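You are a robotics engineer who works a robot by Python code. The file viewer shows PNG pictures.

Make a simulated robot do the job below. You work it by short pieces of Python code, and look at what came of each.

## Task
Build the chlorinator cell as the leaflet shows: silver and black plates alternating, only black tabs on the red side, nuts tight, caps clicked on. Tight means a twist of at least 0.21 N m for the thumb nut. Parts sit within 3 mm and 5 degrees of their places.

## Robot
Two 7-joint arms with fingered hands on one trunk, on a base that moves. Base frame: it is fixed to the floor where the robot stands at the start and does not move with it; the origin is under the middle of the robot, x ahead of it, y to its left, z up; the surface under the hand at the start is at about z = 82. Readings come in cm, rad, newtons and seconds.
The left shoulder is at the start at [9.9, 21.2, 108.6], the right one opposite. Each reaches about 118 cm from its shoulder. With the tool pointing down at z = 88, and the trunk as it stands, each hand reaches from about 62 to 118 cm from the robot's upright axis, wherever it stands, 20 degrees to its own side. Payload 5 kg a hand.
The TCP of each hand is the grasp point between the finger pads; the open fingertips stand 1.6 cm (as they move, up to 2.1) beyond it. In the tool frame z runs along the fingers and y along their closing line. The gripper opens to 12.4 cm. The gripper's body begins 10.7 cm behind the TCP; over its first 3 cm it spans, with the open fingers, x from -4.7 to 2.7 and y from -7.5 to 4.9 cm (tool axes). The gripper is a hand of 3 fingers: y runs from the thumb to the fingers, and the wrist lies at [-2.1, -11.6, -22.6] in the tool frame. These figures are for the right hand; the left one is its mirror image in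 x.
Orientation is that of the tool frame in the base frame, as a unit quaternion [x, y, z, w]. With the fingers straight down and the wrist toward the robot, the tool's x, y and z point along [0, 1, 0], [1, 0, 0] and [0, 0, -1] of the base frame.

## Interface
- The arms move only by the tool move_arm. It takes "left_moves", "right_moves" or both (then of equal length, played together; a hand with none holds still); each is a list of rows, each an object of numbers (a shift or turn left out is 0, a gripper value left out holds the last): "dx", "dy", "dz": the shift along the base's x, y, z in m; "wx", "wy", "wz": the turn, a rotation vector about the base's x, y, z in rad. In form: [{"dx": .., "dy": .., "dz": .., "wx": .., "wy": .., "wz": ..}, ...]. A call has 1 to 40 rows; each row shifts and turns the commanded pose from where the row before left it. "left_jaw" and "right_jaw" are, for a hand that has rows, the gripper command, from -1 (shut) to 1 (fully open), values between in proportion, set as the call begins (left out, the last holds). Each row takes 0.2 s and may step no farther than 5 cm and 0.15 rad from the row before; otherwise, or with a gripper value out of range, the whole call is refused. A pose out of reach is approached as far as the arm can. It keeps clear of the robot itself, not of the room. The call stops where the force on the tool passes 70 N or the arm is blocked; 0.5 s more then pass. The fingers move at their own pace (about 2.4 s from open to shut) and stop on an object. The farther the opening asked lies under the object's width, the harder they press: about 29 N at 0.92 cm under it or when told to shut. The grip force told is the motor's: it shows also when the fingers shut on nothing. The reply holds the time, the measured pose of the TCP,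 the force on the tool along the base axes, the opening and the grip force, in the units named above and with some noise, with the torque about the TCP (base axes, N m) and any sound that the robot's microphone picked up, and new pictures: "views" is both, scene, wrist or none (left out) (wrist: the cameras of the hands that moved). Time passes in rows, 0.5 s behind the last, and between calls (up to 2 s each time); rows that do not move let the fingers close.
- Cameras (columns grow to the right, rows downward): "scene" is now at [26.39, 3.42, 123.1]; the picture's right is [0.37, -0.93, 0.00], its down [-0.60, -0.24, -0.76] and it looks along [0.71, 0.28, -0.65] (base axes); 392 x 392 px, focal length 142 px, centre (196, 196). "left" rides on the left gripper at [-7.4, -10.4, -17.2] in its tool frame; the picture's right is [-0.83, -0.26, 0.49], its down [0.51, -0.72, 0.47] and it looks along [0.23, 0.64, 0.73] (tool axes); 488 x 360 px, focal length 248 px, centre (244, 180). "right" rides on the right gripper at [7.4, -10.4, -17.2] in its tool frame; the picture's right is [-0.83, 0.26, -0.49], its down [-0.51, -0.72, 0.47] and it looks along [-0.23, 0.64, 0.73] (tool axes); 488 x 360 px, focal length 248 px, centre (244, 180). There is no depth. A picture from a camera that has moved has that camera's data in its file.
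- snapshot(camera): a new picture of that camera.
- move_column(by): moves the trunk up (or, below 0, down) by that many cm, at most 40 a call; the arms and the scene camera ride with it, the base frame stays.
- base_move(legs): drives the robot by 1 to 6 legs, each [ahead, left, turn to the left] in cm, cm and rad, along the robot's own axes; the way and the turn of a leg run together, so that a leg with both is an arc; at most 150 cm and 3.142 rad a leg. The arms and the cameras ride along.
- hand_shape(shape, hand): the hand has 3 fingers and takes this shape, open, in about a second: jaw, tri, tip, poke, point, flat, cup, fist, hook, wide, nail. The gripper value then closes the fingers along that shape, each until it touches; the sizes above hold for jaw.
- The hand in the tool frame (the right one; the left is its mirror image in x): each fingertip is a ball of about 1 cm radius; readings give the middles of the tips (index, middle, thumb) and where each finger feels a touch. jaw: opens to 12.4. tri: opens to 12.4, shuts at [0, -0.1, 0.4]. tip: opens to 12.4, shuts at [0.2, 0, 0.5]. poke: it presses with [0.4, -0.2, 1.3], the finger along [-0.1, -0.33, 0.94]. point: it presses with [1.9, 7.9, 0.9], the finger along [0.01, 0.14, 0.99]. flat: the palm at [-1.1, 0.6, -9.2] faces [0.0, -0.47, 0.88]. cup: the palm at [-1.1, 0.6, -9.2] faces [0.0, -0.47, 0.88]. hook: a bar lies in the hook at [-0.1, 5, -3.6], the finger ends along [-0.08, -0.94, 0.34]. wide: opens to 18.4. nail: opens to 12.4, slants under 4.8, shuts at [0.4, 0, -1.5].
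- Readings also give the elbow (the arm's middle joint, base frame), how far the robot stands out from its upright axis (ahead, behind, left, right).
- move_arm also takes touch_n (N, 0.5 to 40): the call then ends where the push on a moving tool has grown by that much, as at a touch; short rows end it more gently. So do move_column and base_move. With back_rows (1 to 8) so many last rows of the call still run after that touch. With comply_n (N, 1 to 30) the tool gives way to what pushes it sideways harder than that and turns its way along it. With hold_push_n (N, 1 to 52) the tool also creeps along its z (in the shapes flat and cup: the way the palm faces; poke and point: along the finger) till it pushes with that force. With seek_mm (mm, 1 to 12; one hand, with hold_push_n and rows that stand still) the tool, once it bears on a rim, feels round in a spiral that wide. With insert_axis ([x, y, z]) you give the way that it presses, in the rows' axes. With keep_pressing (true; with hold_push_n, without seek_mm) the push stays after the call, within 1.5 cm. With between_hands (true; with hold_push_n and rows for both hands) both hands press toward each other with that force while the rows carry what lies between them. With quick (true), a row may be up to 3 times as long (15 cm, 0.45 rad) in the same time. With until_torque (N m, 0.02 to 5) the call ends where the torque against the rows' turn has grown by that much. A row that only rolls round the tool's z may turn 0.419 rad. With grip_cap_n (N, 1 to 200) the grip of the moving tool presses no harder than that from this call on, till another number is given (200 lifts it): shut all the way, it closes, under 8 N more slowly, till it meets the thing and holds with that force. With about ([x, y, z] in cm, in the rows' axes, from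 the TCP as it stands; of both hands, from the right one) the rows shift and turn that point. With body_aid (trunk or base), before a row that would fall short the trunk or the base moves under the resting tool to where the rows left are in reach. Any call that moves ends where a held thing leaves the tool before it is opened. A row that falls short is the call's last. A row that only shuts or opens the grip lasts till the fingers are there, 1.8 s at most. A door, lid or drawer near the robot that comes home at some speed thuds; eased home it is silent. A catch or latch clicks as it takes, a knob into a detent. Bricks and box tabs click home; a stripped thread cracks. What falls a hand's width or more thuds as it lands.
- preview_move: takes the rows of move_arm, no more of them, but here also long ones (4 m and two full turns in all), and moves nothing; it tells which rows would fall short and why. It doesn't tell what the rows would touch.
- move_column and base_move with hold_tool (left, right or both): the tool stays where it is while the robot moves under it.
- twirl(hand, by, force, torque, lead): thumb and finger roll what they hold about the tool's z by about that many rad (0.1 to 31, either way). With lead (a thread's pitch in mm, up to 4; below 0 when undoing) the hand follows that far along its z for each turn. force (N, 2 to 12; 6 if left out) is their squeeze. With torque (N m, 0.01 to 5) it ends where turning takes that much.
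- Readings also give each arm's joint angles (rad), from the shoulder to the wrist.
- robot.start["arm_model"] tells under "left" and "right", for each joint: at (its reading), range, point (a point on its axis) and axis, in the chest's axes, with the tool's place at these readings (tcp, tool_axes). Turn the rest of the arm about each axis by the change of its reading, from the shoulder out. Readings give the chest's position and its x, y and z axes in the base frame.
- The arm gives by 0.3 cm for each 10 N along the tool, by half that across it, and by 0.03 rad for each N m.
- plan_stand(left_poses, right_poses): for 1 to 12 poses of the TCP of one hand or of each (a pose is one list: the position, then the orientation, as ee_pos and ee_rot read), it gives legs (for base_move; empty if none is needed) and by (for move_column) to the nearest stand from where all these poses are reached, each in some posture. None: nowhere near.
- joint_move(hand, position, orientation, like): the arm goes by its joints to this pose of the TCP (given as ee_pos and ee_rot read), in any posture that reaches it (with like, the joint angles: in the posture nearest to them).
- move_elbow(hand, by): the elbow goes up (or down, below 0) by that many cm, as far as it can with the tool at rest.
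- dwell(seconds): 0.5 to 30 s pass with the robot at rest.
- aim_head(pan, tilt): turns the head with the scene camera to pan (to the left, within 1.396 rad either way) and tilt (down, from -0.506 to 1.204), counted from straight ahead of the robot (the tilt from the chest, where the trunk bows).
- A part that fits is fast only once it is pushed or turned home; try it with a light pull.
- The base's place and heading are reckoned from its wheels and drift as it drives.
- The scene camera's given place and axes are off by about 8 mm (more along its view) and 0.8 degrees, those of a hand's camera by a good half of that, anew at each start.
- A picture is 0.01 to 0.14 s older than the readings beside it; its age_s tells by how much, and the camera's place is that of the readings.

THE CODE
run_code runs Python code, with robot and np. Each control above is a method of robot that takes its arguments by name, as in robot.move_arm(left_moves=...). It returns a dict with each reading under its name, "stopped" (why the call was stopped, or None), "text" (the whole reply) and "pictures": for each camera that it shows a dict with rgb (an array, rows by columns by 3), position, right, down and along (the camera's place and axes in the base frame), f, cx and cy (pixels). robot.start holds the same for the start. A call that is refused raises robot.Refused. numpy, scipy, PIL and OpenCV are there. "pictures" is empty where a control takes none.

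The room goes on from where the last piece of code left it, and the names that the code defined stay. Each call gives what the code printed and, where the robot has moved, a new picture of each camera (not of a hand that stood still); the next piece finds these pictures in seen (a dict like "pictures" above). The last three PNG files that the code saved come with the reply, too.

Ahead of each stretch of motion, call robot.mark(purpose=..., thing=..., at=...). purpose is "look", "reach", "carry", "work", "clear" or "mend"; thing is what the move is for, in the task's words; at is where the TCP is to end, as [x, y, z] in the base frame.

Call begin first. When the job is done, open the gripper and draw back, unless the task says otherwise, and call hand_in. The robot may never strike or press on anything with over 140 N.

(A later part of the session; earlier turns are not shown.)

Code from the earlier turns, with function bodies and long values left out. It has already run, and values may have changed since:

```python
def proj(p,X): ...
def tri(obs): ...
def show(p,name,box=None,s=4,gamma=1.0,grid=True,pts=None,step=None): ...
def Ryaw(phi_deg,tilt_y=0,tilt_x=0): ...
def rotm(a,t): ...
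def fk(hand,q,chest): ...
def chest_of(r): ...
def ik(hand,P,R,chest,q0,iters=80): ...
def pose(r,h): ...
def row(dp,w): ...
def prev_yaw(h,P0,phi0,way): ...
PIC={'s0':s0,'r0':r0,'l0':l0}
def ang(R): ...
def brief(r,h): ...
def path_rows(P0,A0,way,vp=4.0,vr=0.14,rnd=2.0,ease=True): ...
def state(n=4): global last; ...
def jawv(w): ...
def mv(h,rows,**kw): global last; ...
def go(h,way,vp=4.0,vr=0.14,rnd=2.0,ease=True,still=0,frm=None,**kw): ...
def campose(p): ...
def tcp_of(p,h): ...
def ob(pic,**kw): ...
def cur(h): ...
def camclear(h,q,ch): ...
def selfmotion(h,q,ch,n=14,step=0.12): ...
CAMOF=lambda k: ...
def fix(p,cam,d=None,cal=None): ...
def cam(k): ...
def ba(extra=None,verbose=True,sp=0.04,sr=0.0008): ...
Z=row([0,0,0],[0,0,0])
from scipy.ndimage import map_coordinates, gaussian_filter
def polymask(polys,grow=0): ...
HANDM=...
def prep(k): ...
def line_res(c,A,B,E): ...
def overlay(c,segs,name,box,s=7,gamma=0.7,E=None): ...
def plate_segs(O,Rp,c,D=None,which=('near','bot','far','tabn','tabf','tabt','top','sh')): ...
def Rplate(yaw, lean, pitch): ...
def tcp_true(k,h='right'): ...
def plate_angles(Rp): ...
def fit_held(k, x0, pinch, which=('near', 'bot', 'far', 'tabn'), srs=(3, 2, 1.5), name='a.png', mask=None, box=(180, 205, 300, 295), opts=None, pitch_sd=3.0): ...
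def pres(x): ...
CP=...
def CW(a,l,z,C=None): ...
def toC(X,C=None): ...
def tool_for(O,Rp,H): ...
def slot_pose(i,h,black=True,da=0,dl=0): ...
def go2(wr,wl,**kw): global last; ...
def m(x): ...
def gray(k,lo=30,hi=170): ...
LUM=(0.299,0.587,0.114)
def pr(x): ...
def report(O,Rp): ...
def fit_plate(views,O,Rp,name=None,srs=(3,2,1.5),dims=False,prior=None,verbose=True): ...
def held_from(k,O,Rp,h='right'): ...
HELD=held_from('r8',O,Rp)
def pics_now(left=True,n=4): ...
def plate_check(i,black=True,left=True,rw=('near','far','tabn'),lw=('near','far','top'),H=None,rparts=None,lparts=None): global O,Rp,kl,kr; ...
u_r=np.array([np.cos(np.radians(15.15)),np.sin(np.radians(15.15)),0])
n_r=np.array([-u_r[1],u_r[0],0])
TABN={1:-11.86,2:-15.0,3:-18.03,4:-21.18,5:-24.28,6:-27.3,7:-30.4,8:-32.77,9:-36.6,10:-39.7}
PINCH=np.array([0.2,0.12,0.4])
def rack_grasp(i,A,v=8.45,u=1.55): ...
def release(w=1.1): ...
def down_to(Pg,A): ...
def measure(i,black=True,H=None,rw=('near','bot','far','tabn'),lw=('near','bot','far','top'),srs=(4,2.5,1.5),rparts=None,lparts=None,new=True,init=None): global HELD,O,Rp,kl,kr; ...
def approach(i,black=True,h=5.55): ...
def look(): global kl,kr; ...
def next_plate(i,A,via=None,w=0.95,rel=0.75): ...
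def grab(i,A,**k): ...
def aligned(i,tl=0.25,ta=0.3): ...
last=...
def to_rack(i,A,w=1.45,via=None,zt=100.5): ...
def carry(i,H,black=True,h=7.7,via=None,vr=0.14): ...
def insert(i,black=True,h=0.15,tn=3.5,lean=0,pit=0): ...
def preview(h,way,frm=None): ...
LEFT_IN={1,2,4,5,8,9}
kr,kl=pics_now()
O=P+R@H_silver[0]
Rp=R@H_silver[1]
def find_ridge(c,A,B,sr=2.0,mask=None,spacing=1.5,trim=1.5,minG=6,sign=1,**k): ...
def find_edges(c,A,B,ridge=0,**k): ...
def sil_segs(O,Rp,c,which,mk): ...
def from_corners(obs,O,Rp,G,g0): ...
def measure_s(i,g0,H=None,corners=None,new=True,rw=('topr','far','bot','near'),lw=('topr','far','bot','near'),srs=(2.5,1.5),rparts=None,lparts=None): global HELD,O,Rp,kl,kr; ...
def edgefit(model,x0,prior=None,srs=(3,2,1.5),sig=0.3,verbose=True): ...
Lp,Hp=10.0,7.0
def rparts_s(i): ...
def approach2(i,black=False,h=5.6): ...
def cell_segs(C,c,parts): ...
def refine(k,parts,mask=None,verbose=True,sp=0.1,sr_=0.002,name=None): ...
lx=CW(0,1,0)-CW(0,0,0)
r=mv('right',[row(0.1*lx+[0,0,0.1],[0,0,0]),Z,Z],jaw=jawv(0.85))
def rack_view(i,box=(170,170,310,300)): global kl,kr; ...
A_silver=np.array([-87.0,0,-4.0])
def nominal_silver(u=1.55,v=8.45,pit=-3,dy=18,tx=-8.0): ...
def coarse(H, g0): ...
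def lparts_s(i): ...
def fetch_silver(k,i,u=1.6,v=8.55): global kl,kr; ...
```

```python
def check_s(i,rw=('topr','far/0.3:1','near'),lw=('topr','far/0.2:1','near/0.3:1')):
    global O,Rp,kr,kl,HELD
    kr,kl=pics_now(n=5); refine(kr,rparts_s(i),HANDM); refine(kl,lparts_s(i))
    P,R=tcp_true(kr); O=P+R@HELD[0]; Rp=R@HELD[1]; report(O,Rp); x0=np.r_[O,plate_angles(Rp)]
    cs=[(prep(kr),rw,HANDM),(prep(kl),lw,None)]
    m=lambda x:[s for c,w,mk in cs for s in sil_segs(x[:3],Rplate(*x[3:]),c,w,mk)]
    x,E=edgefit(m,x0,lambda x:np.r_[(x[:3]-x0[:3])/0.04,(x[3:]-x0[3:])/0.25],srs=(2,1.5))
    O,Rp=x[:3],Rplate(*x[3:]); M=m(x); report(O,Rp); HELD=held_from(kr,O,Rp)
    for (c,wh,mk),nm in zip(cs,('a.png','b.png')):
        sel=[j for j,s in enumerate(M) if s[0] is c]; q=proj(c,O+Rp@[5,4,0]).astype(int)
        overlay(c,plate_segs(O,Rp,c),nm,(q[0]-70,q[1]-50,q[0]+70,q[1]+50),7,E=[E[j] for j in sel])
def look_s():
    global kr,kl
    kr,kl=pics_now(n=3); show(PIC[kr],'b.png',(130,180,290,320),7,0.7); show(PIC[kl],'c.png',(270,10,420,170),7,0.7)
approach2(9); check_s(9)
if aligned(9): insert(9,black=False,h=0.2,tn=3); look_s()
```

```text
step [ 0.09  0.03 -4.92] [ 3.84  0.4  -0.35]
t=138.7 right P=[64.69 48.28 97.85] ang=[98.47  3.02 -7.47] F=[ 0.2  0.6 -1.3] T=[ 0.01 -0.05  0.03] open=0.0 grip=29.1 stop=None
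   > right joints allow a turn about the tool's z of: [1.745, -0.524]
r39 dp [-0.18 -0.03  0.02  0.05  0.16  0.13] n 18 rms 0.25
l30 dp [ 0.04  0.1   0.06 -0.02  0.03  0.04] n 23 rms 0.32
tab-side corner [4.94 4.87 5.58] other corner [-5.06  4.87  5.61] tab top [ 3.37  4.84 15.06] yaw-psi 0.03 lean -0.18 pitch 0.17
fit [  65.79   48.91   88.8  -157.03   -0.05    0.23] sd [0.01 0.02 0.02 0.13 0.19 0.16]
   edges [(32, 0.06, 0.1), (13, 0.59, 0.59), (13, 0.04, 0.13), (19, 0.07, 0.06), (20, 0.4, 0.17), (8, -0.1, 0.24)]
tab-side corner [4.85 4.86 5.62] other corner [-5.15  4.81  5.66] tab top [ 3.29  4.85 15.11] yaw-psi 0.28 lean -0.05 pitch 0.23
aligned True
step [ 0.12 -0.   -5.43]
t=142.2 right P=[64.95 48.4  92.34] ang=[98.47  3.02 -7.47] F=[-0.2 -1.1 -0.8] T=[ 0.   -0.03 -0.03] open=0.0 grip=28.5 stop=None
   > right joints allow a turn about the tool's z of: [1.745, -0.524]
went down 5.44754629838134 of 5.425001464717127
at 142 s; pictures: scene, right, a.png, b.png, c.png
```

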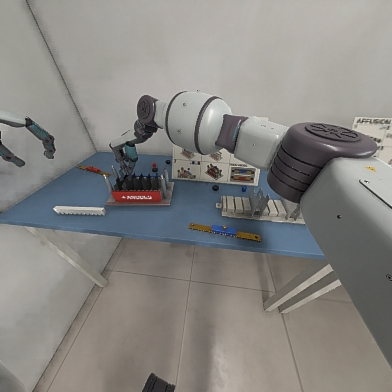

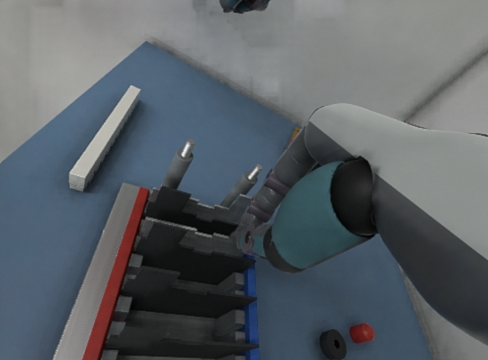

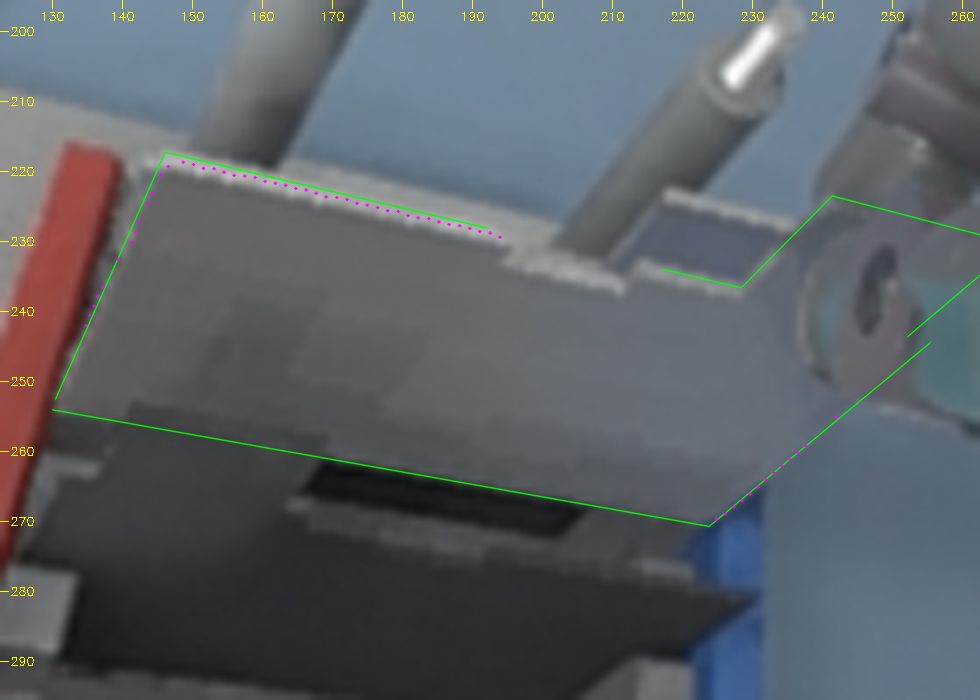

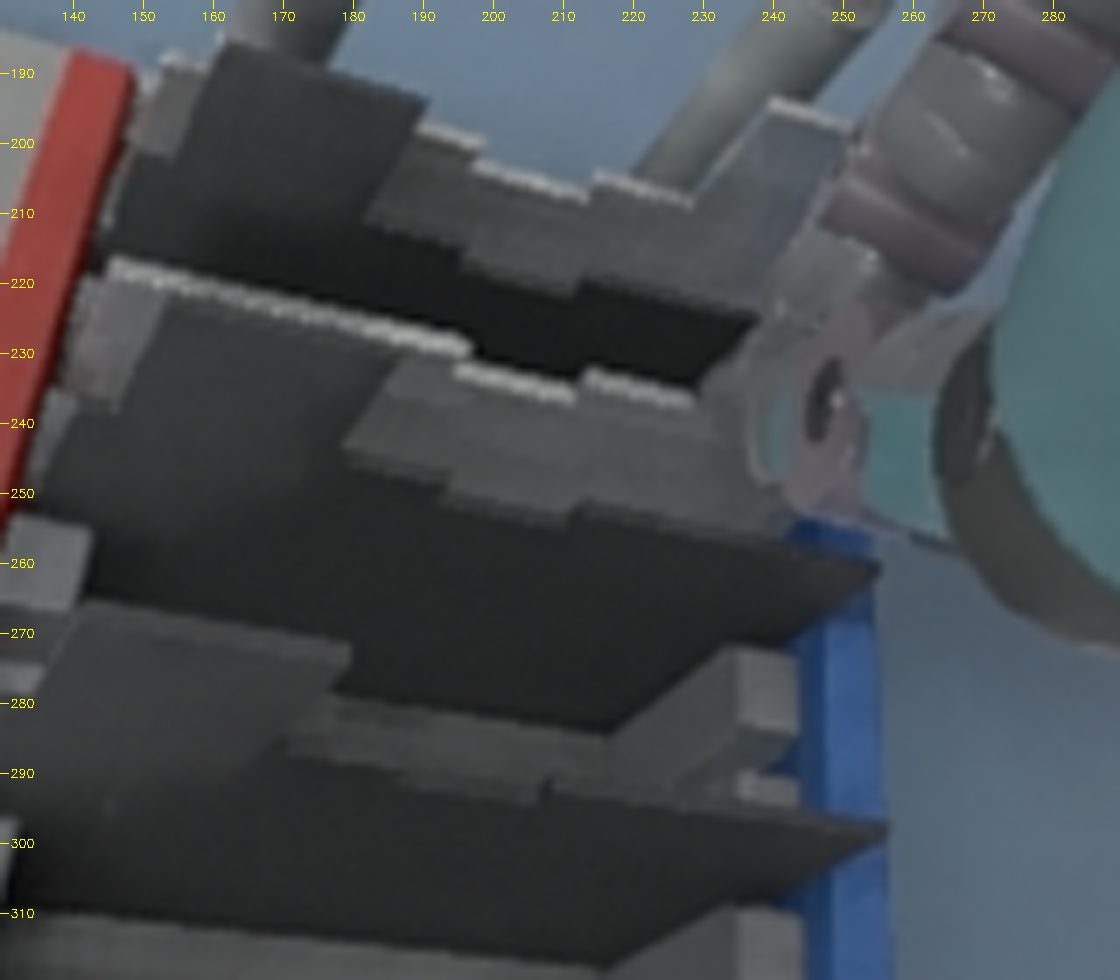

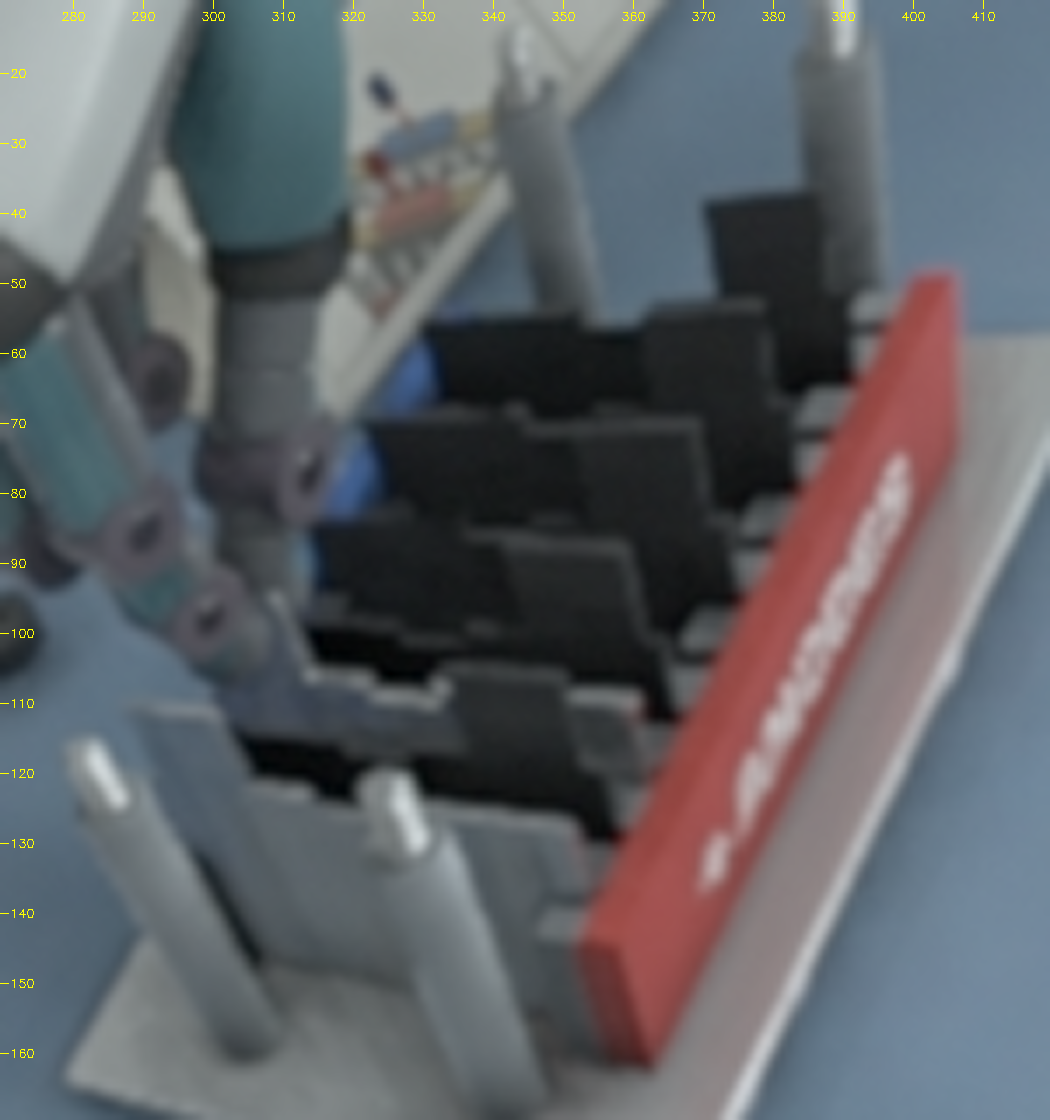

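```python
c=next_plate(4,A_silver,w=0.85,rel=0.8)
```

```text
t=143.7 right P=[64.82 48.42 92.4 ] ang=[98.47  3.02 -7.47] F=[-0.5  0.2  0. ] T=[-0.01 -0.02 -0.02] open=0.92 grip=0.1 stop=None
   > right joints allow a turn about the tool's z of: [1.745, -0.524]
t=149.8 right P=[68.49 -3.37 94.96] ang=[-86.79  -0.11  -4.01] F=[ 0.4 -0.2 -0.2] T=[ 0.   -0.02 -0.02] open=0.95 grip=0.0 stop=None
   > right joints allow a turn about the tool's z of: [0.524, -5.76]
[51.35, -29.64, 131.01] [2.731, 0.248, -2.032, 1.759, 1.829, -1.883, 2.82] (np.float64(10.970467629075888), np.float64(-3.3212406649678994))
at 150 s; pictures: scene, right, a.png, b.png
```

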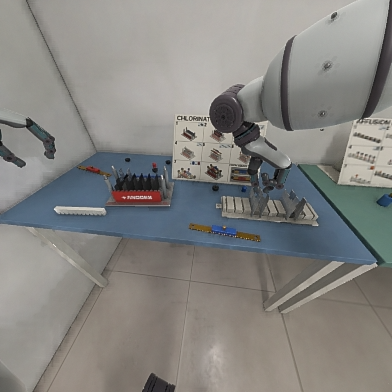

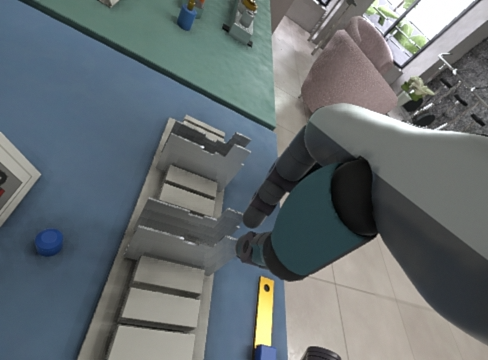

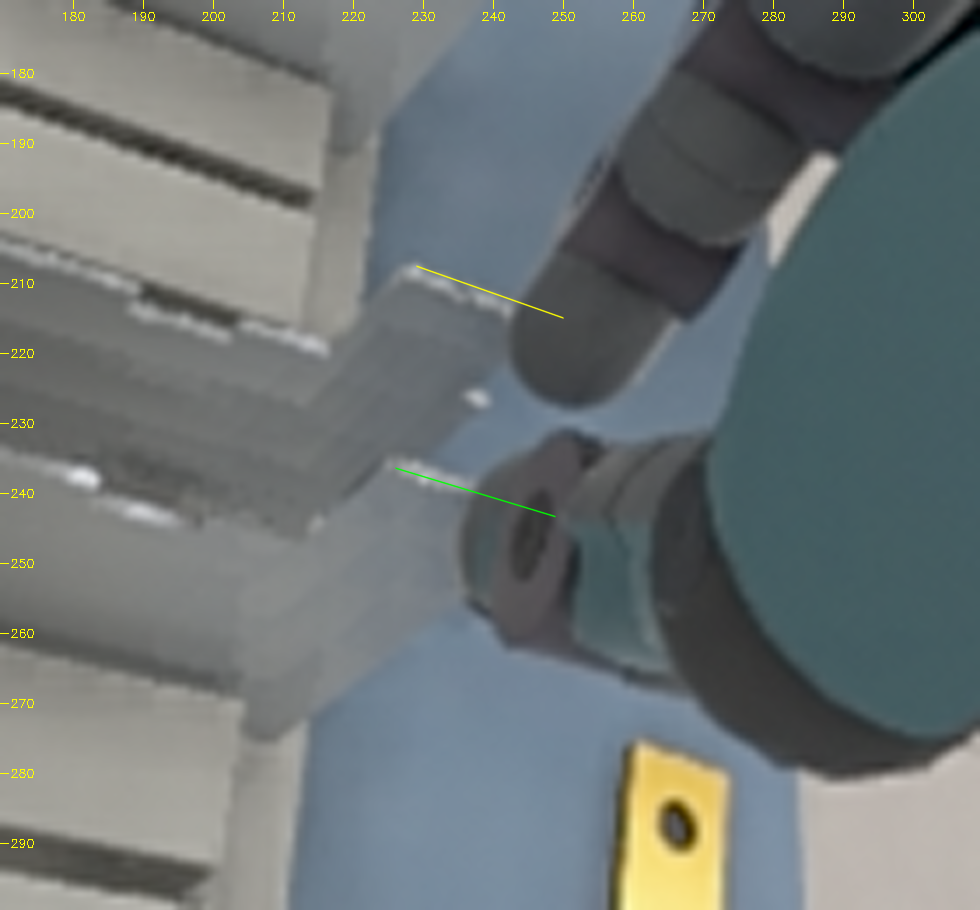

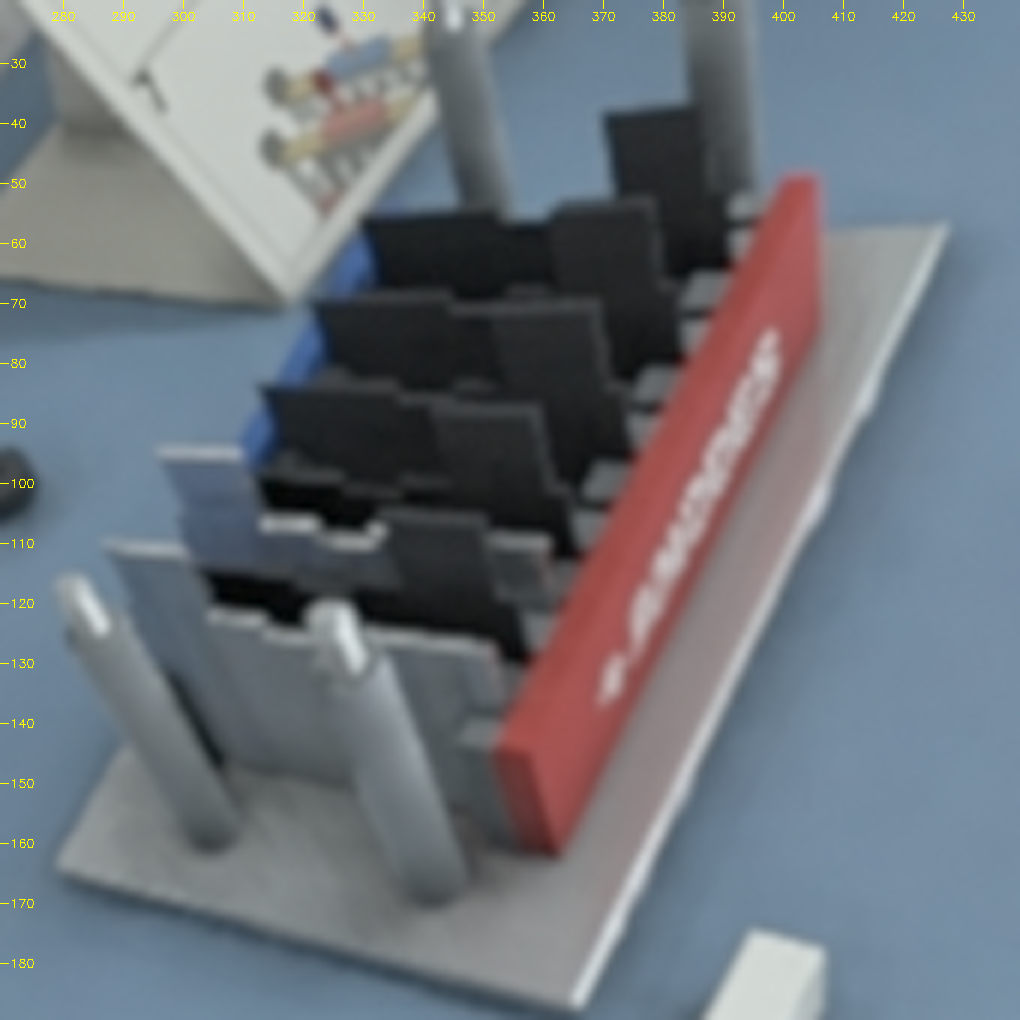

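```python
def nominal_silver(u=1.55,v=8.45,pit=-3.2,dy=14.5,tx=-8.3):
    R=Ryaw(CP['psi']+90-dy,0,tx); Rp=Rplate(CP['psi']+180,0,pit); O=R@PINCH-Rp@[u,v,0.1]
    return (R.T@O,R.T@Rp)
g0=fetch_silver(4,7)
```

```text
t=151.4 right P=[68.34 -3.06 91.99] ang=[-86.79  -0.11  -4.01] F=[-0.3 -0.3  0.6] T=[-0.02 -0.01  0.  ] open=0.95 grip=0.1 stop=None
   > right joints allow a turn about the tool's z of: [0.524, -5.76]
miss [-0.07  0.2   0.04] [ 0.07 -0.15  0.11]
t=152.9 right P=[68.35 -3.09 92.  ] ang=[-86.79  -0.11  -4.01] F=[-0.3 -0.5  0.6] T=[-0.03  0.01 -0.01] open=0.0 grip=28.6 stop=None
   > right joints allow a turn about the tool's z of: [0.524, -5.76]
[[0.44, 0.64, 0.56], [-1.14, -0.5, -6.48], [-0.05, -0.86, 0.25]]
grip [1.59 8.61 0.1 ]
t=160.6 right P=[ 65.88  45.03 102.84] ang=[97.93  3.39 -7.6 ] F=[ 0.3  0.5 -1.2] T=[0.03 0.02 0.01] open=0.0 grip=29.0 stop=None
   > right joints allow a turn about the tool's z of: [1.396, -0.698]
r42 dp [-0.01 -0.01 -0.03  0.04  0.1   0.09] n 20 rms 0.25
l33 dp [0.1  0.08 0.12 0.04 0.04 0.01] n 23 rms 0.3
coarse 4.32 0.75 -0.5 1.0
r42 dp [-0.01 -0.01 -0.03  0.04  0.1   0.09] n 20 rms 0.25
l33 dp [0.1  0.08 0.12 0.04 0.04 0.01] n 23 rms 0.3
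tab-side corner [ 4.64  1.64 10.69] other corner [-5.36  1.53 10.92] tab top [ 3.26  1.46 20.21] yaw-psi 0.59 lean -0.99 pitch 1.32
fit [  66.87   45.8    93.73 -158.1    -1.01    0.76] sd [0.01 0.01 0.03 0.12 0.14 0.19]
   edges [(32, 0.07, 0.25), (22, -0.25, 0.22), (62, -0.05, 0.17), (14, 0.33, 0.12), (11, -0.16, 0.28), (28, 0.08, 0.12), (32, 0.61, 0.19), (22, -0.2, 0.16)]
tab-side corner [ 4.65  1.58 10.55] other corner [-5.35  1.72 10.68] tab top [ 3.18  1.43 20.05] yaw-psi -0.8 lean -1.01 pitch 0.76
grip at [1.52 8.77 0.13]
at 161 s; pictures: scene, right, a.png, b.png
```

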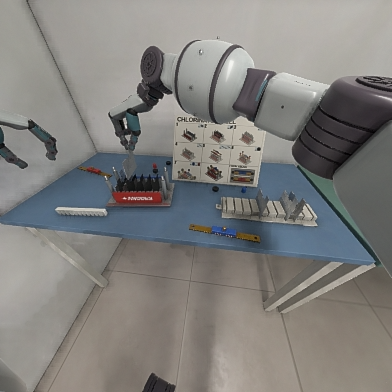

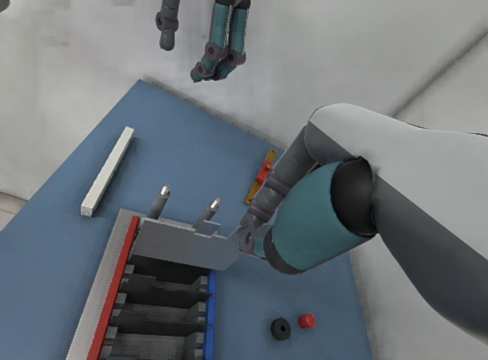

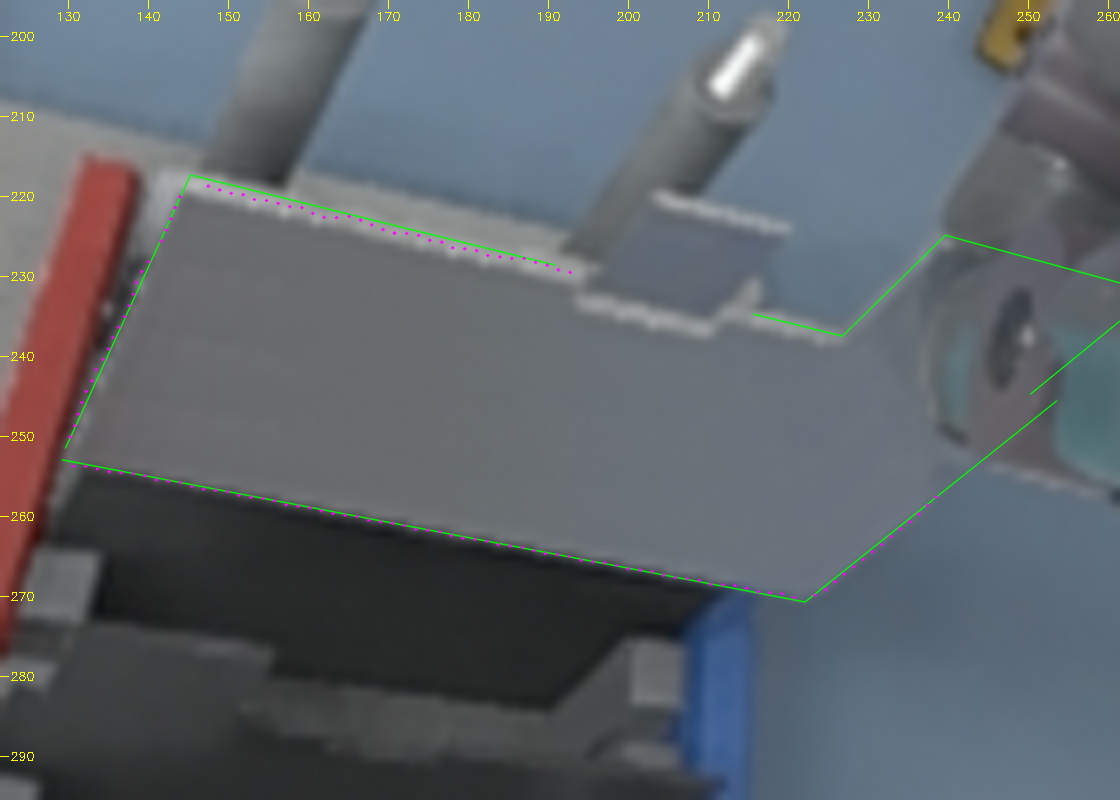

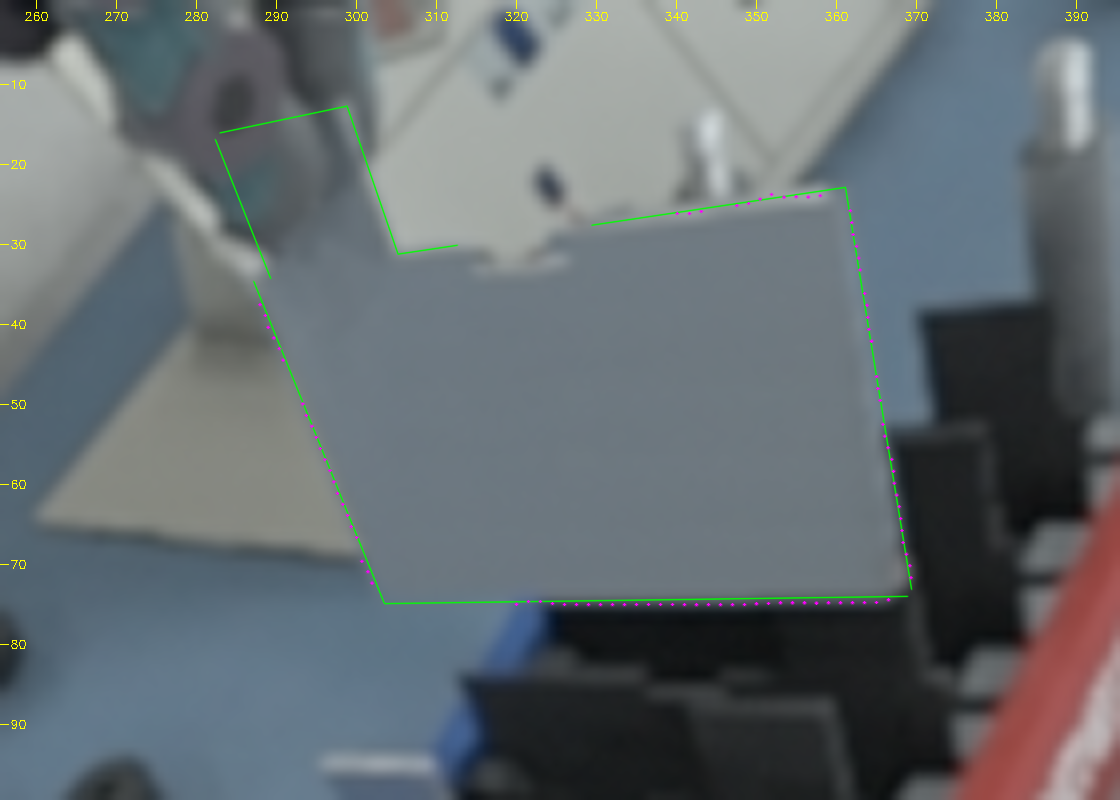

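```python
approach2(7); check_s(7)
if aligned(7): insert(7,black=False,h=0.2,tn=3); look_s()
```

```text
step [ 0.15  0.24 -4.96] [ 0.75 -0.99  0.8 ]
t=162.3 right P=[65.99 45.38 97.84] ang=[98.89  2.44 -7.09] F=[ 0.1 -0.7 -1. ] T=[-0.01  0.    0.  ] open=0.0 grip=28.7 stop=None
   > right joints allow a turn about the tool's z of: [1.571, -0.698]
r43 dp [ 0.04 -0.06 -0.02  0.05  0.1   0.07] n 20 rms 0.32
l34 dp [ 0.06  0.11  0.07 -0.03  0.05  0.04] n 21 rms 0.32
tab-side corner [5.02 1.66 5.47] other corner [-4.98  1.63  5.48] tab top [ 3.43  1.64 14.95] yaw-psi 0.19 lean -0.06 pitch 0.06
fit [  67.17   45.99   88.66 -157.27    0.3    -0.01] sd [0.01 0.02 0.02 0.14 0.19 0.15]
   edges [(32, 0.11, 0.16), (17, 0.15, 0.33), (13, 0.16, 0.12), (19, 0.07, 0.16), (20, 0.36, 0.14), (6, -0.2, 0.5)]
tab-side corner [5.   1.63 5.49] other corner [-5.    1.63  5.48] tab top [ 3.4   1.68 14.96] yaw-psi 0.04 lean 0.3 pitch -0.01
aligned True
step [ 0.03 -0.07 -5.29]
t=165.3 right P=[66.04 45.37 92.55] ang=[98.89  2.44 -7.09] F=[ 1.1  0.5 -0.7] T=[ 0.02 -0.01  0.03] open=0.0 grip=29.0 stop=None
   > right joints allow a turn about the tool's z of: [2.094, -0.698]
went down 5.384631357235975 of 5.285581822816937
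at 165 s; pictures: scene, right, a.png, b.png, c.png
```

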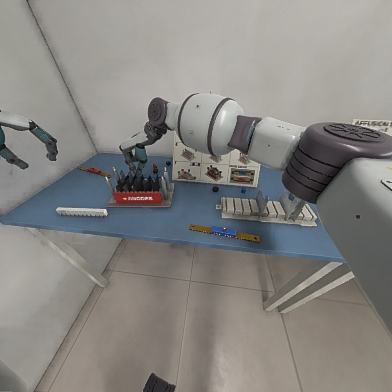

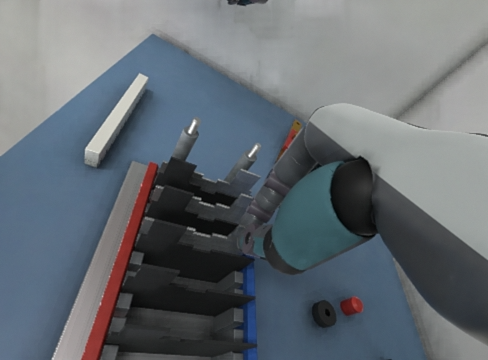

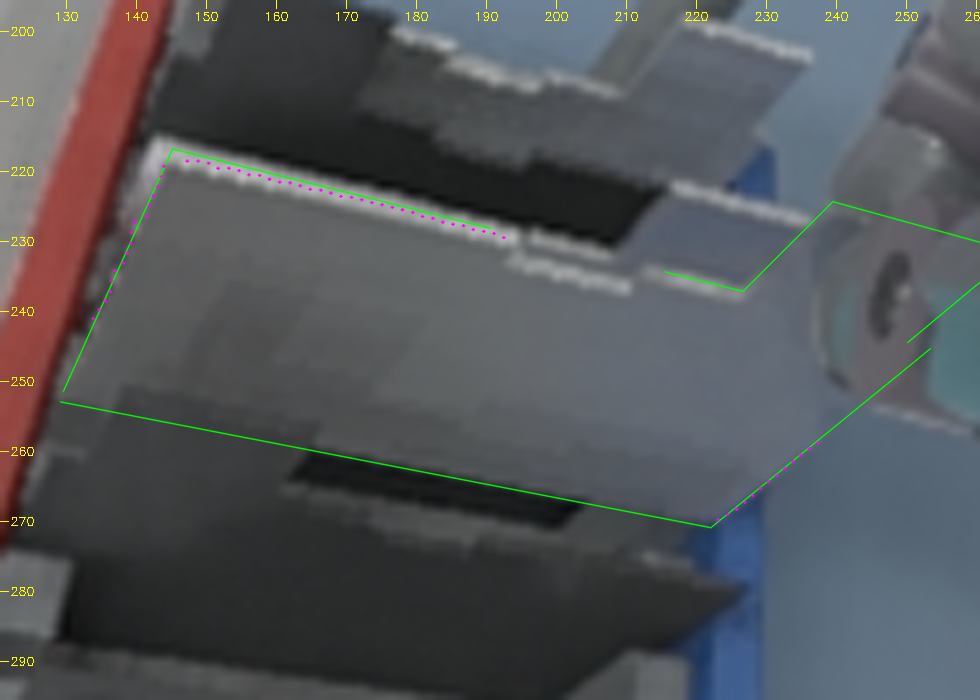

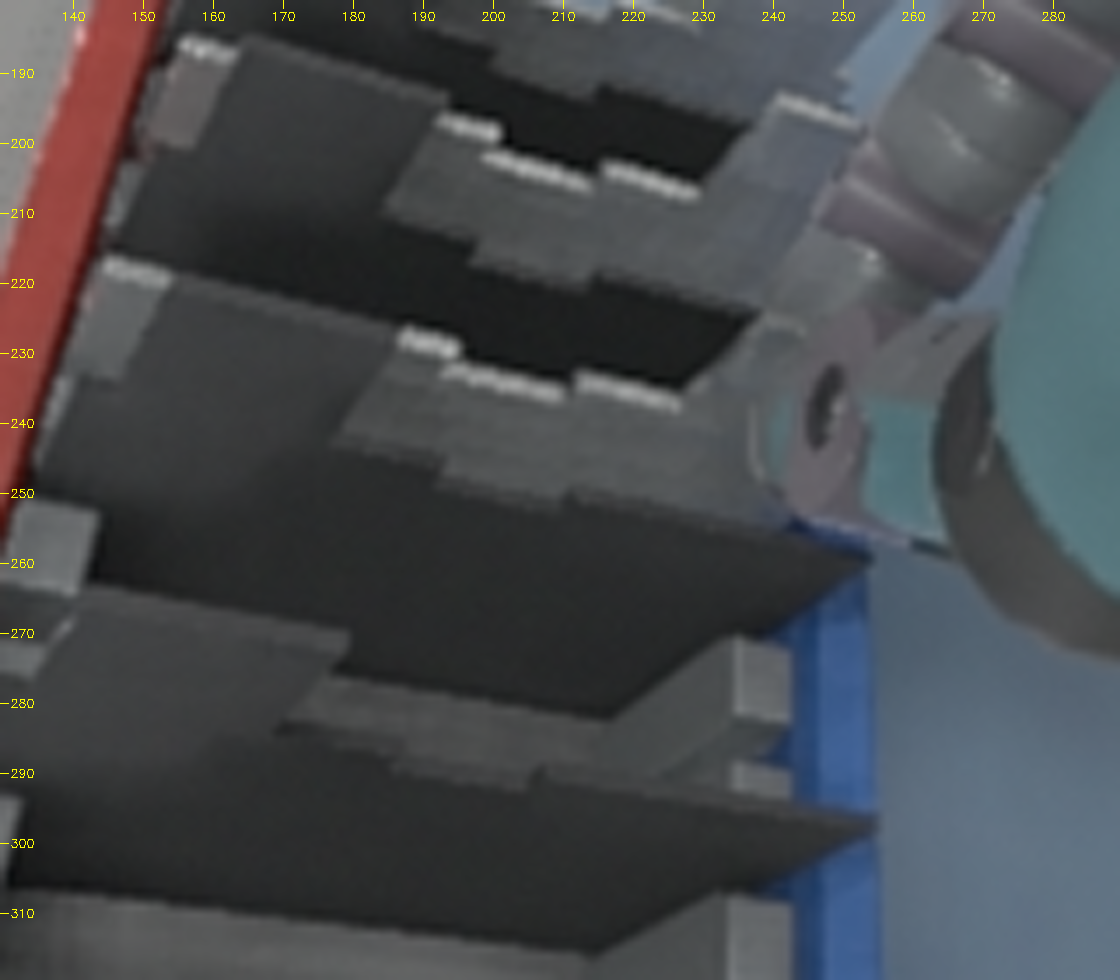

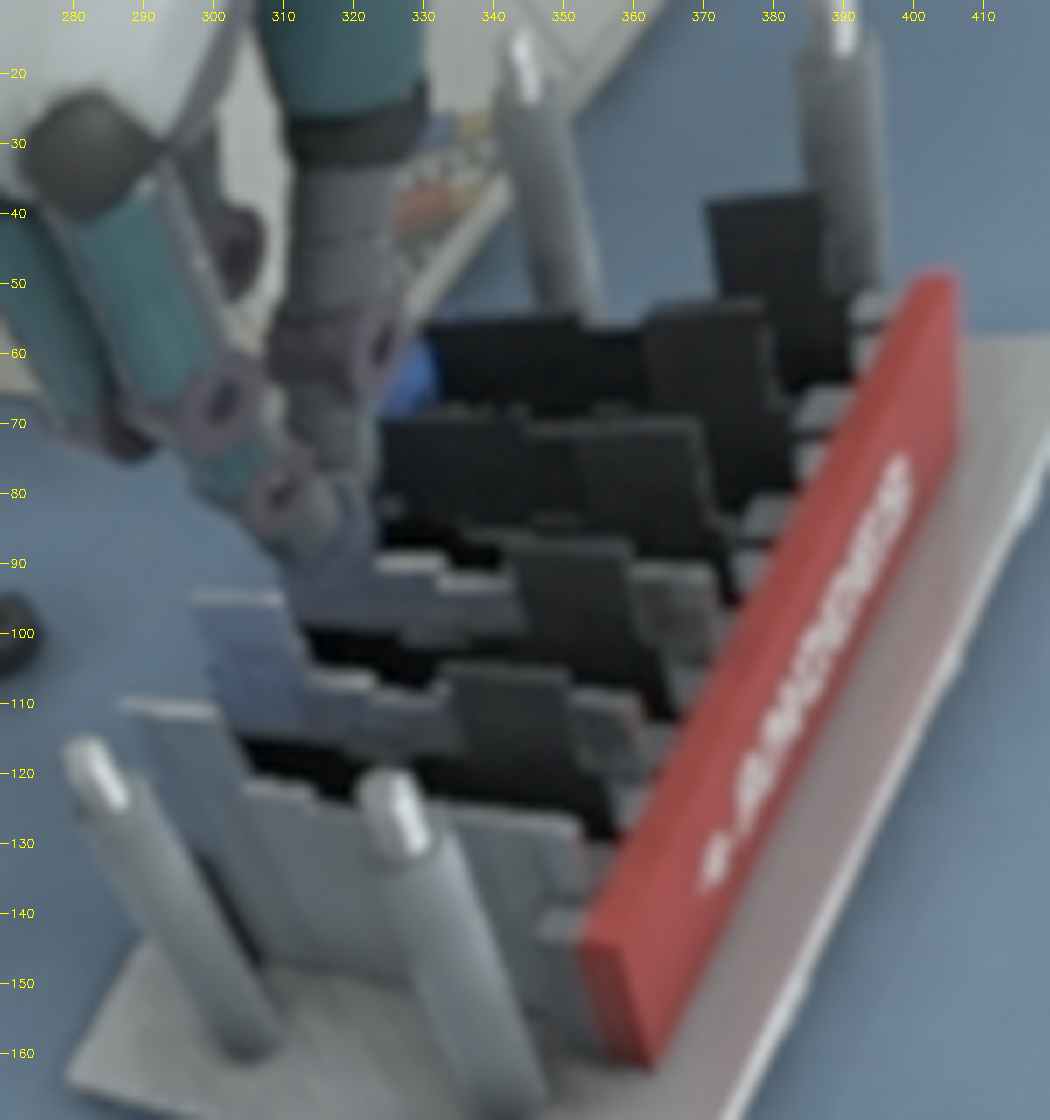

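```python
c=next_plate(5,A_silver,w=0.8,rel=0.8)
```

```text
t=166.6 right P=[66.   45.37 92.55] ang=[98.89  2.44 -7.09] F=[ 0.2  0.8 -0.3] T=[0.02 0.04 0.03] open=0.93 grip=0.0 stop=None
   > right joints allow a turn about the tool's z of: [2.094, -0.698]
t=173.0 right P=[69.42 -6.06 95.15] ang=[-86.91  -0.22  -3.78] F=[0.4 0.3 0.6] T=[ 0.01  0.   -0.03] open=0.84 grip=0.1 stop=None
   > right joints allow a turn about the tool's z of: [0.524, -5.585]
[51.26, -32.1, 131.13] [2.723, 0.295, -2.047, 1.77, 1.792, -1.878, 2.789] (np.float64(10.969882059066752), np.float64(-3.5966104573638957))
at 173 s; pictures: scene, right, a.png, b.png
```

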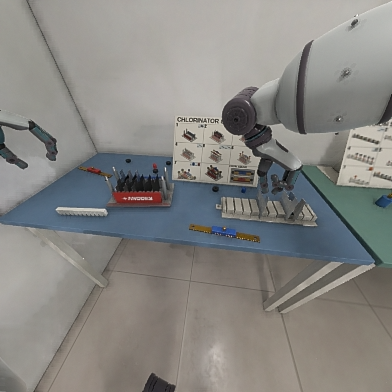

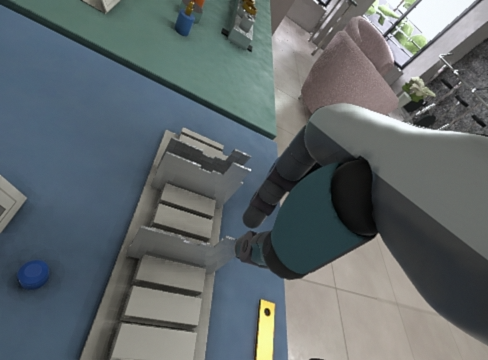

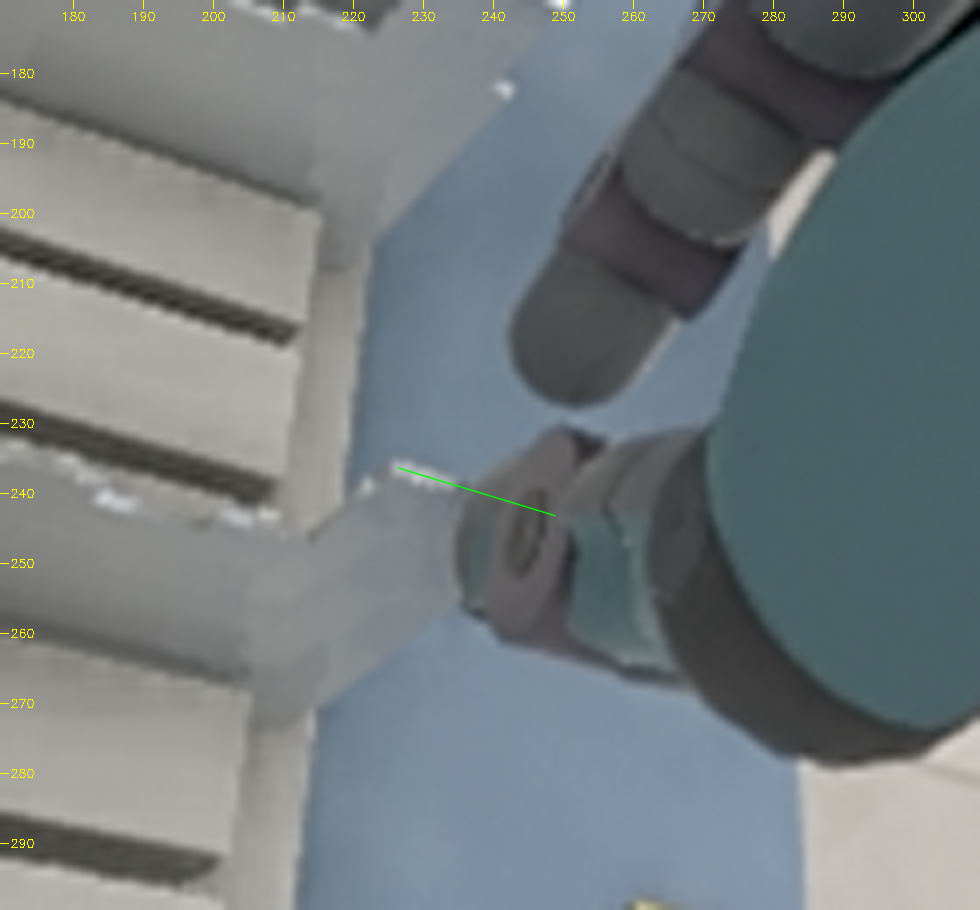

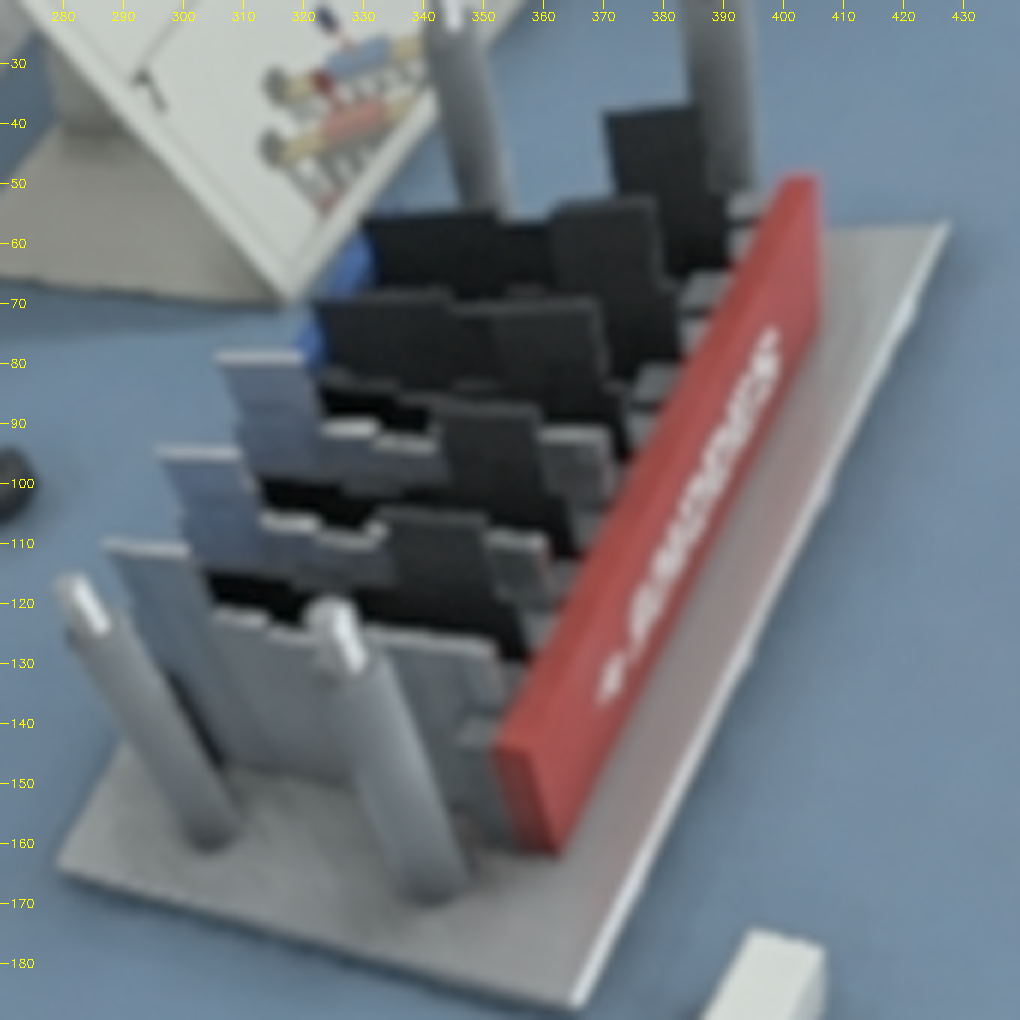

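```python
g0=fetch_silver(5,5)
```

```text
t=174.9 right P=[69.32 -6.16 92.06] ang=[-86.91  -0.22  -3.78] F=[0.2 0.2 0.2] T=[-0.02  0.   -0.01] open=0.84 grip=0.0 stop=None
   > right joints allow a turn about the tool's z of: [0.524, -5.585]
miss [0.08 0.21 0.08] [ 0.09 -0.17  0.15]
t=175.8 right P=[69.34 -6.2  92.04] ang=[-86.91  -0.22  -3.78] F=[ 0.6 -0.6 -0.1] T=[-0.01 -0.01  0.  ] open=0.02 grip=29.3 stop=None
   > right joints allow a turn about the tool's z of: [0.524, -5.585]
[[0.3, 0.89, 0.51], [-1.22, -0.44, -5.8], [0.02, -0.73, 0.35]]
grip [1.75 8.62 0.1 ]
t=183.1 right P=[ 66.59  41.99 102.72] ang=[98.03  3.15 -7.58] F=[-0.1  0.1 -0.6] T=[ 0.   -0.03  0.01] open=0.02 grip=28.8 stop=None
   > right joints allow a turn about the tool's z of: [1.571, -0.873]
r46 dp [-0.12  0.06  0.07  0.13  0.18  0.16] n 21 rms 0.28
l37 dp [ 0.06  0.1   0.08 -0.02  0.06  0.04] n 19 rms 0.31
coarse 5.45 -0.75 -1.25 2.0
r46 dp [-0.12  0.06  0.07  0.13  0.18  0.16] n 21 rms 0.28
l37 dp [ 0.06  0.1   0.08 -0.02  0.06  0.04] n 19 rms 0.31
tab-side corner [ 4.29 -1.5  10.45] other corner [-5.7  -1.35 10.82] tab top [ 3.04 -1.73 19.98] yaw-psi -0.93 lean -1.52 pitch 2.15
fit [  67.78   42.91   93.69 -157.92   -1.03    0.41] sd [0.01 0.01 0.03 0.12 0.14 0.18]
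   edges [(32, 0.06, 0.11), (22, -0.13, 0.31), (61, 0.03, 0.26), (12, 0.15, 0.08), (2, -0.42, 0.13), (23, 0.12, 0.5), (42, 0.23, 0.32), (28, -0.16, 0.09)]
tab-side corner [ 4.38 -1.44 10.51] other corner [-5.62 -1.33 10.58] tab top [ 2.85 -1.59 20.  ] yaw-psi -0.61 lean -1.03 pitch 0.41
grip at [ 1.58  8.6  -0.04]
at 183 s; pictures: scene, right, a.png, b.png
```

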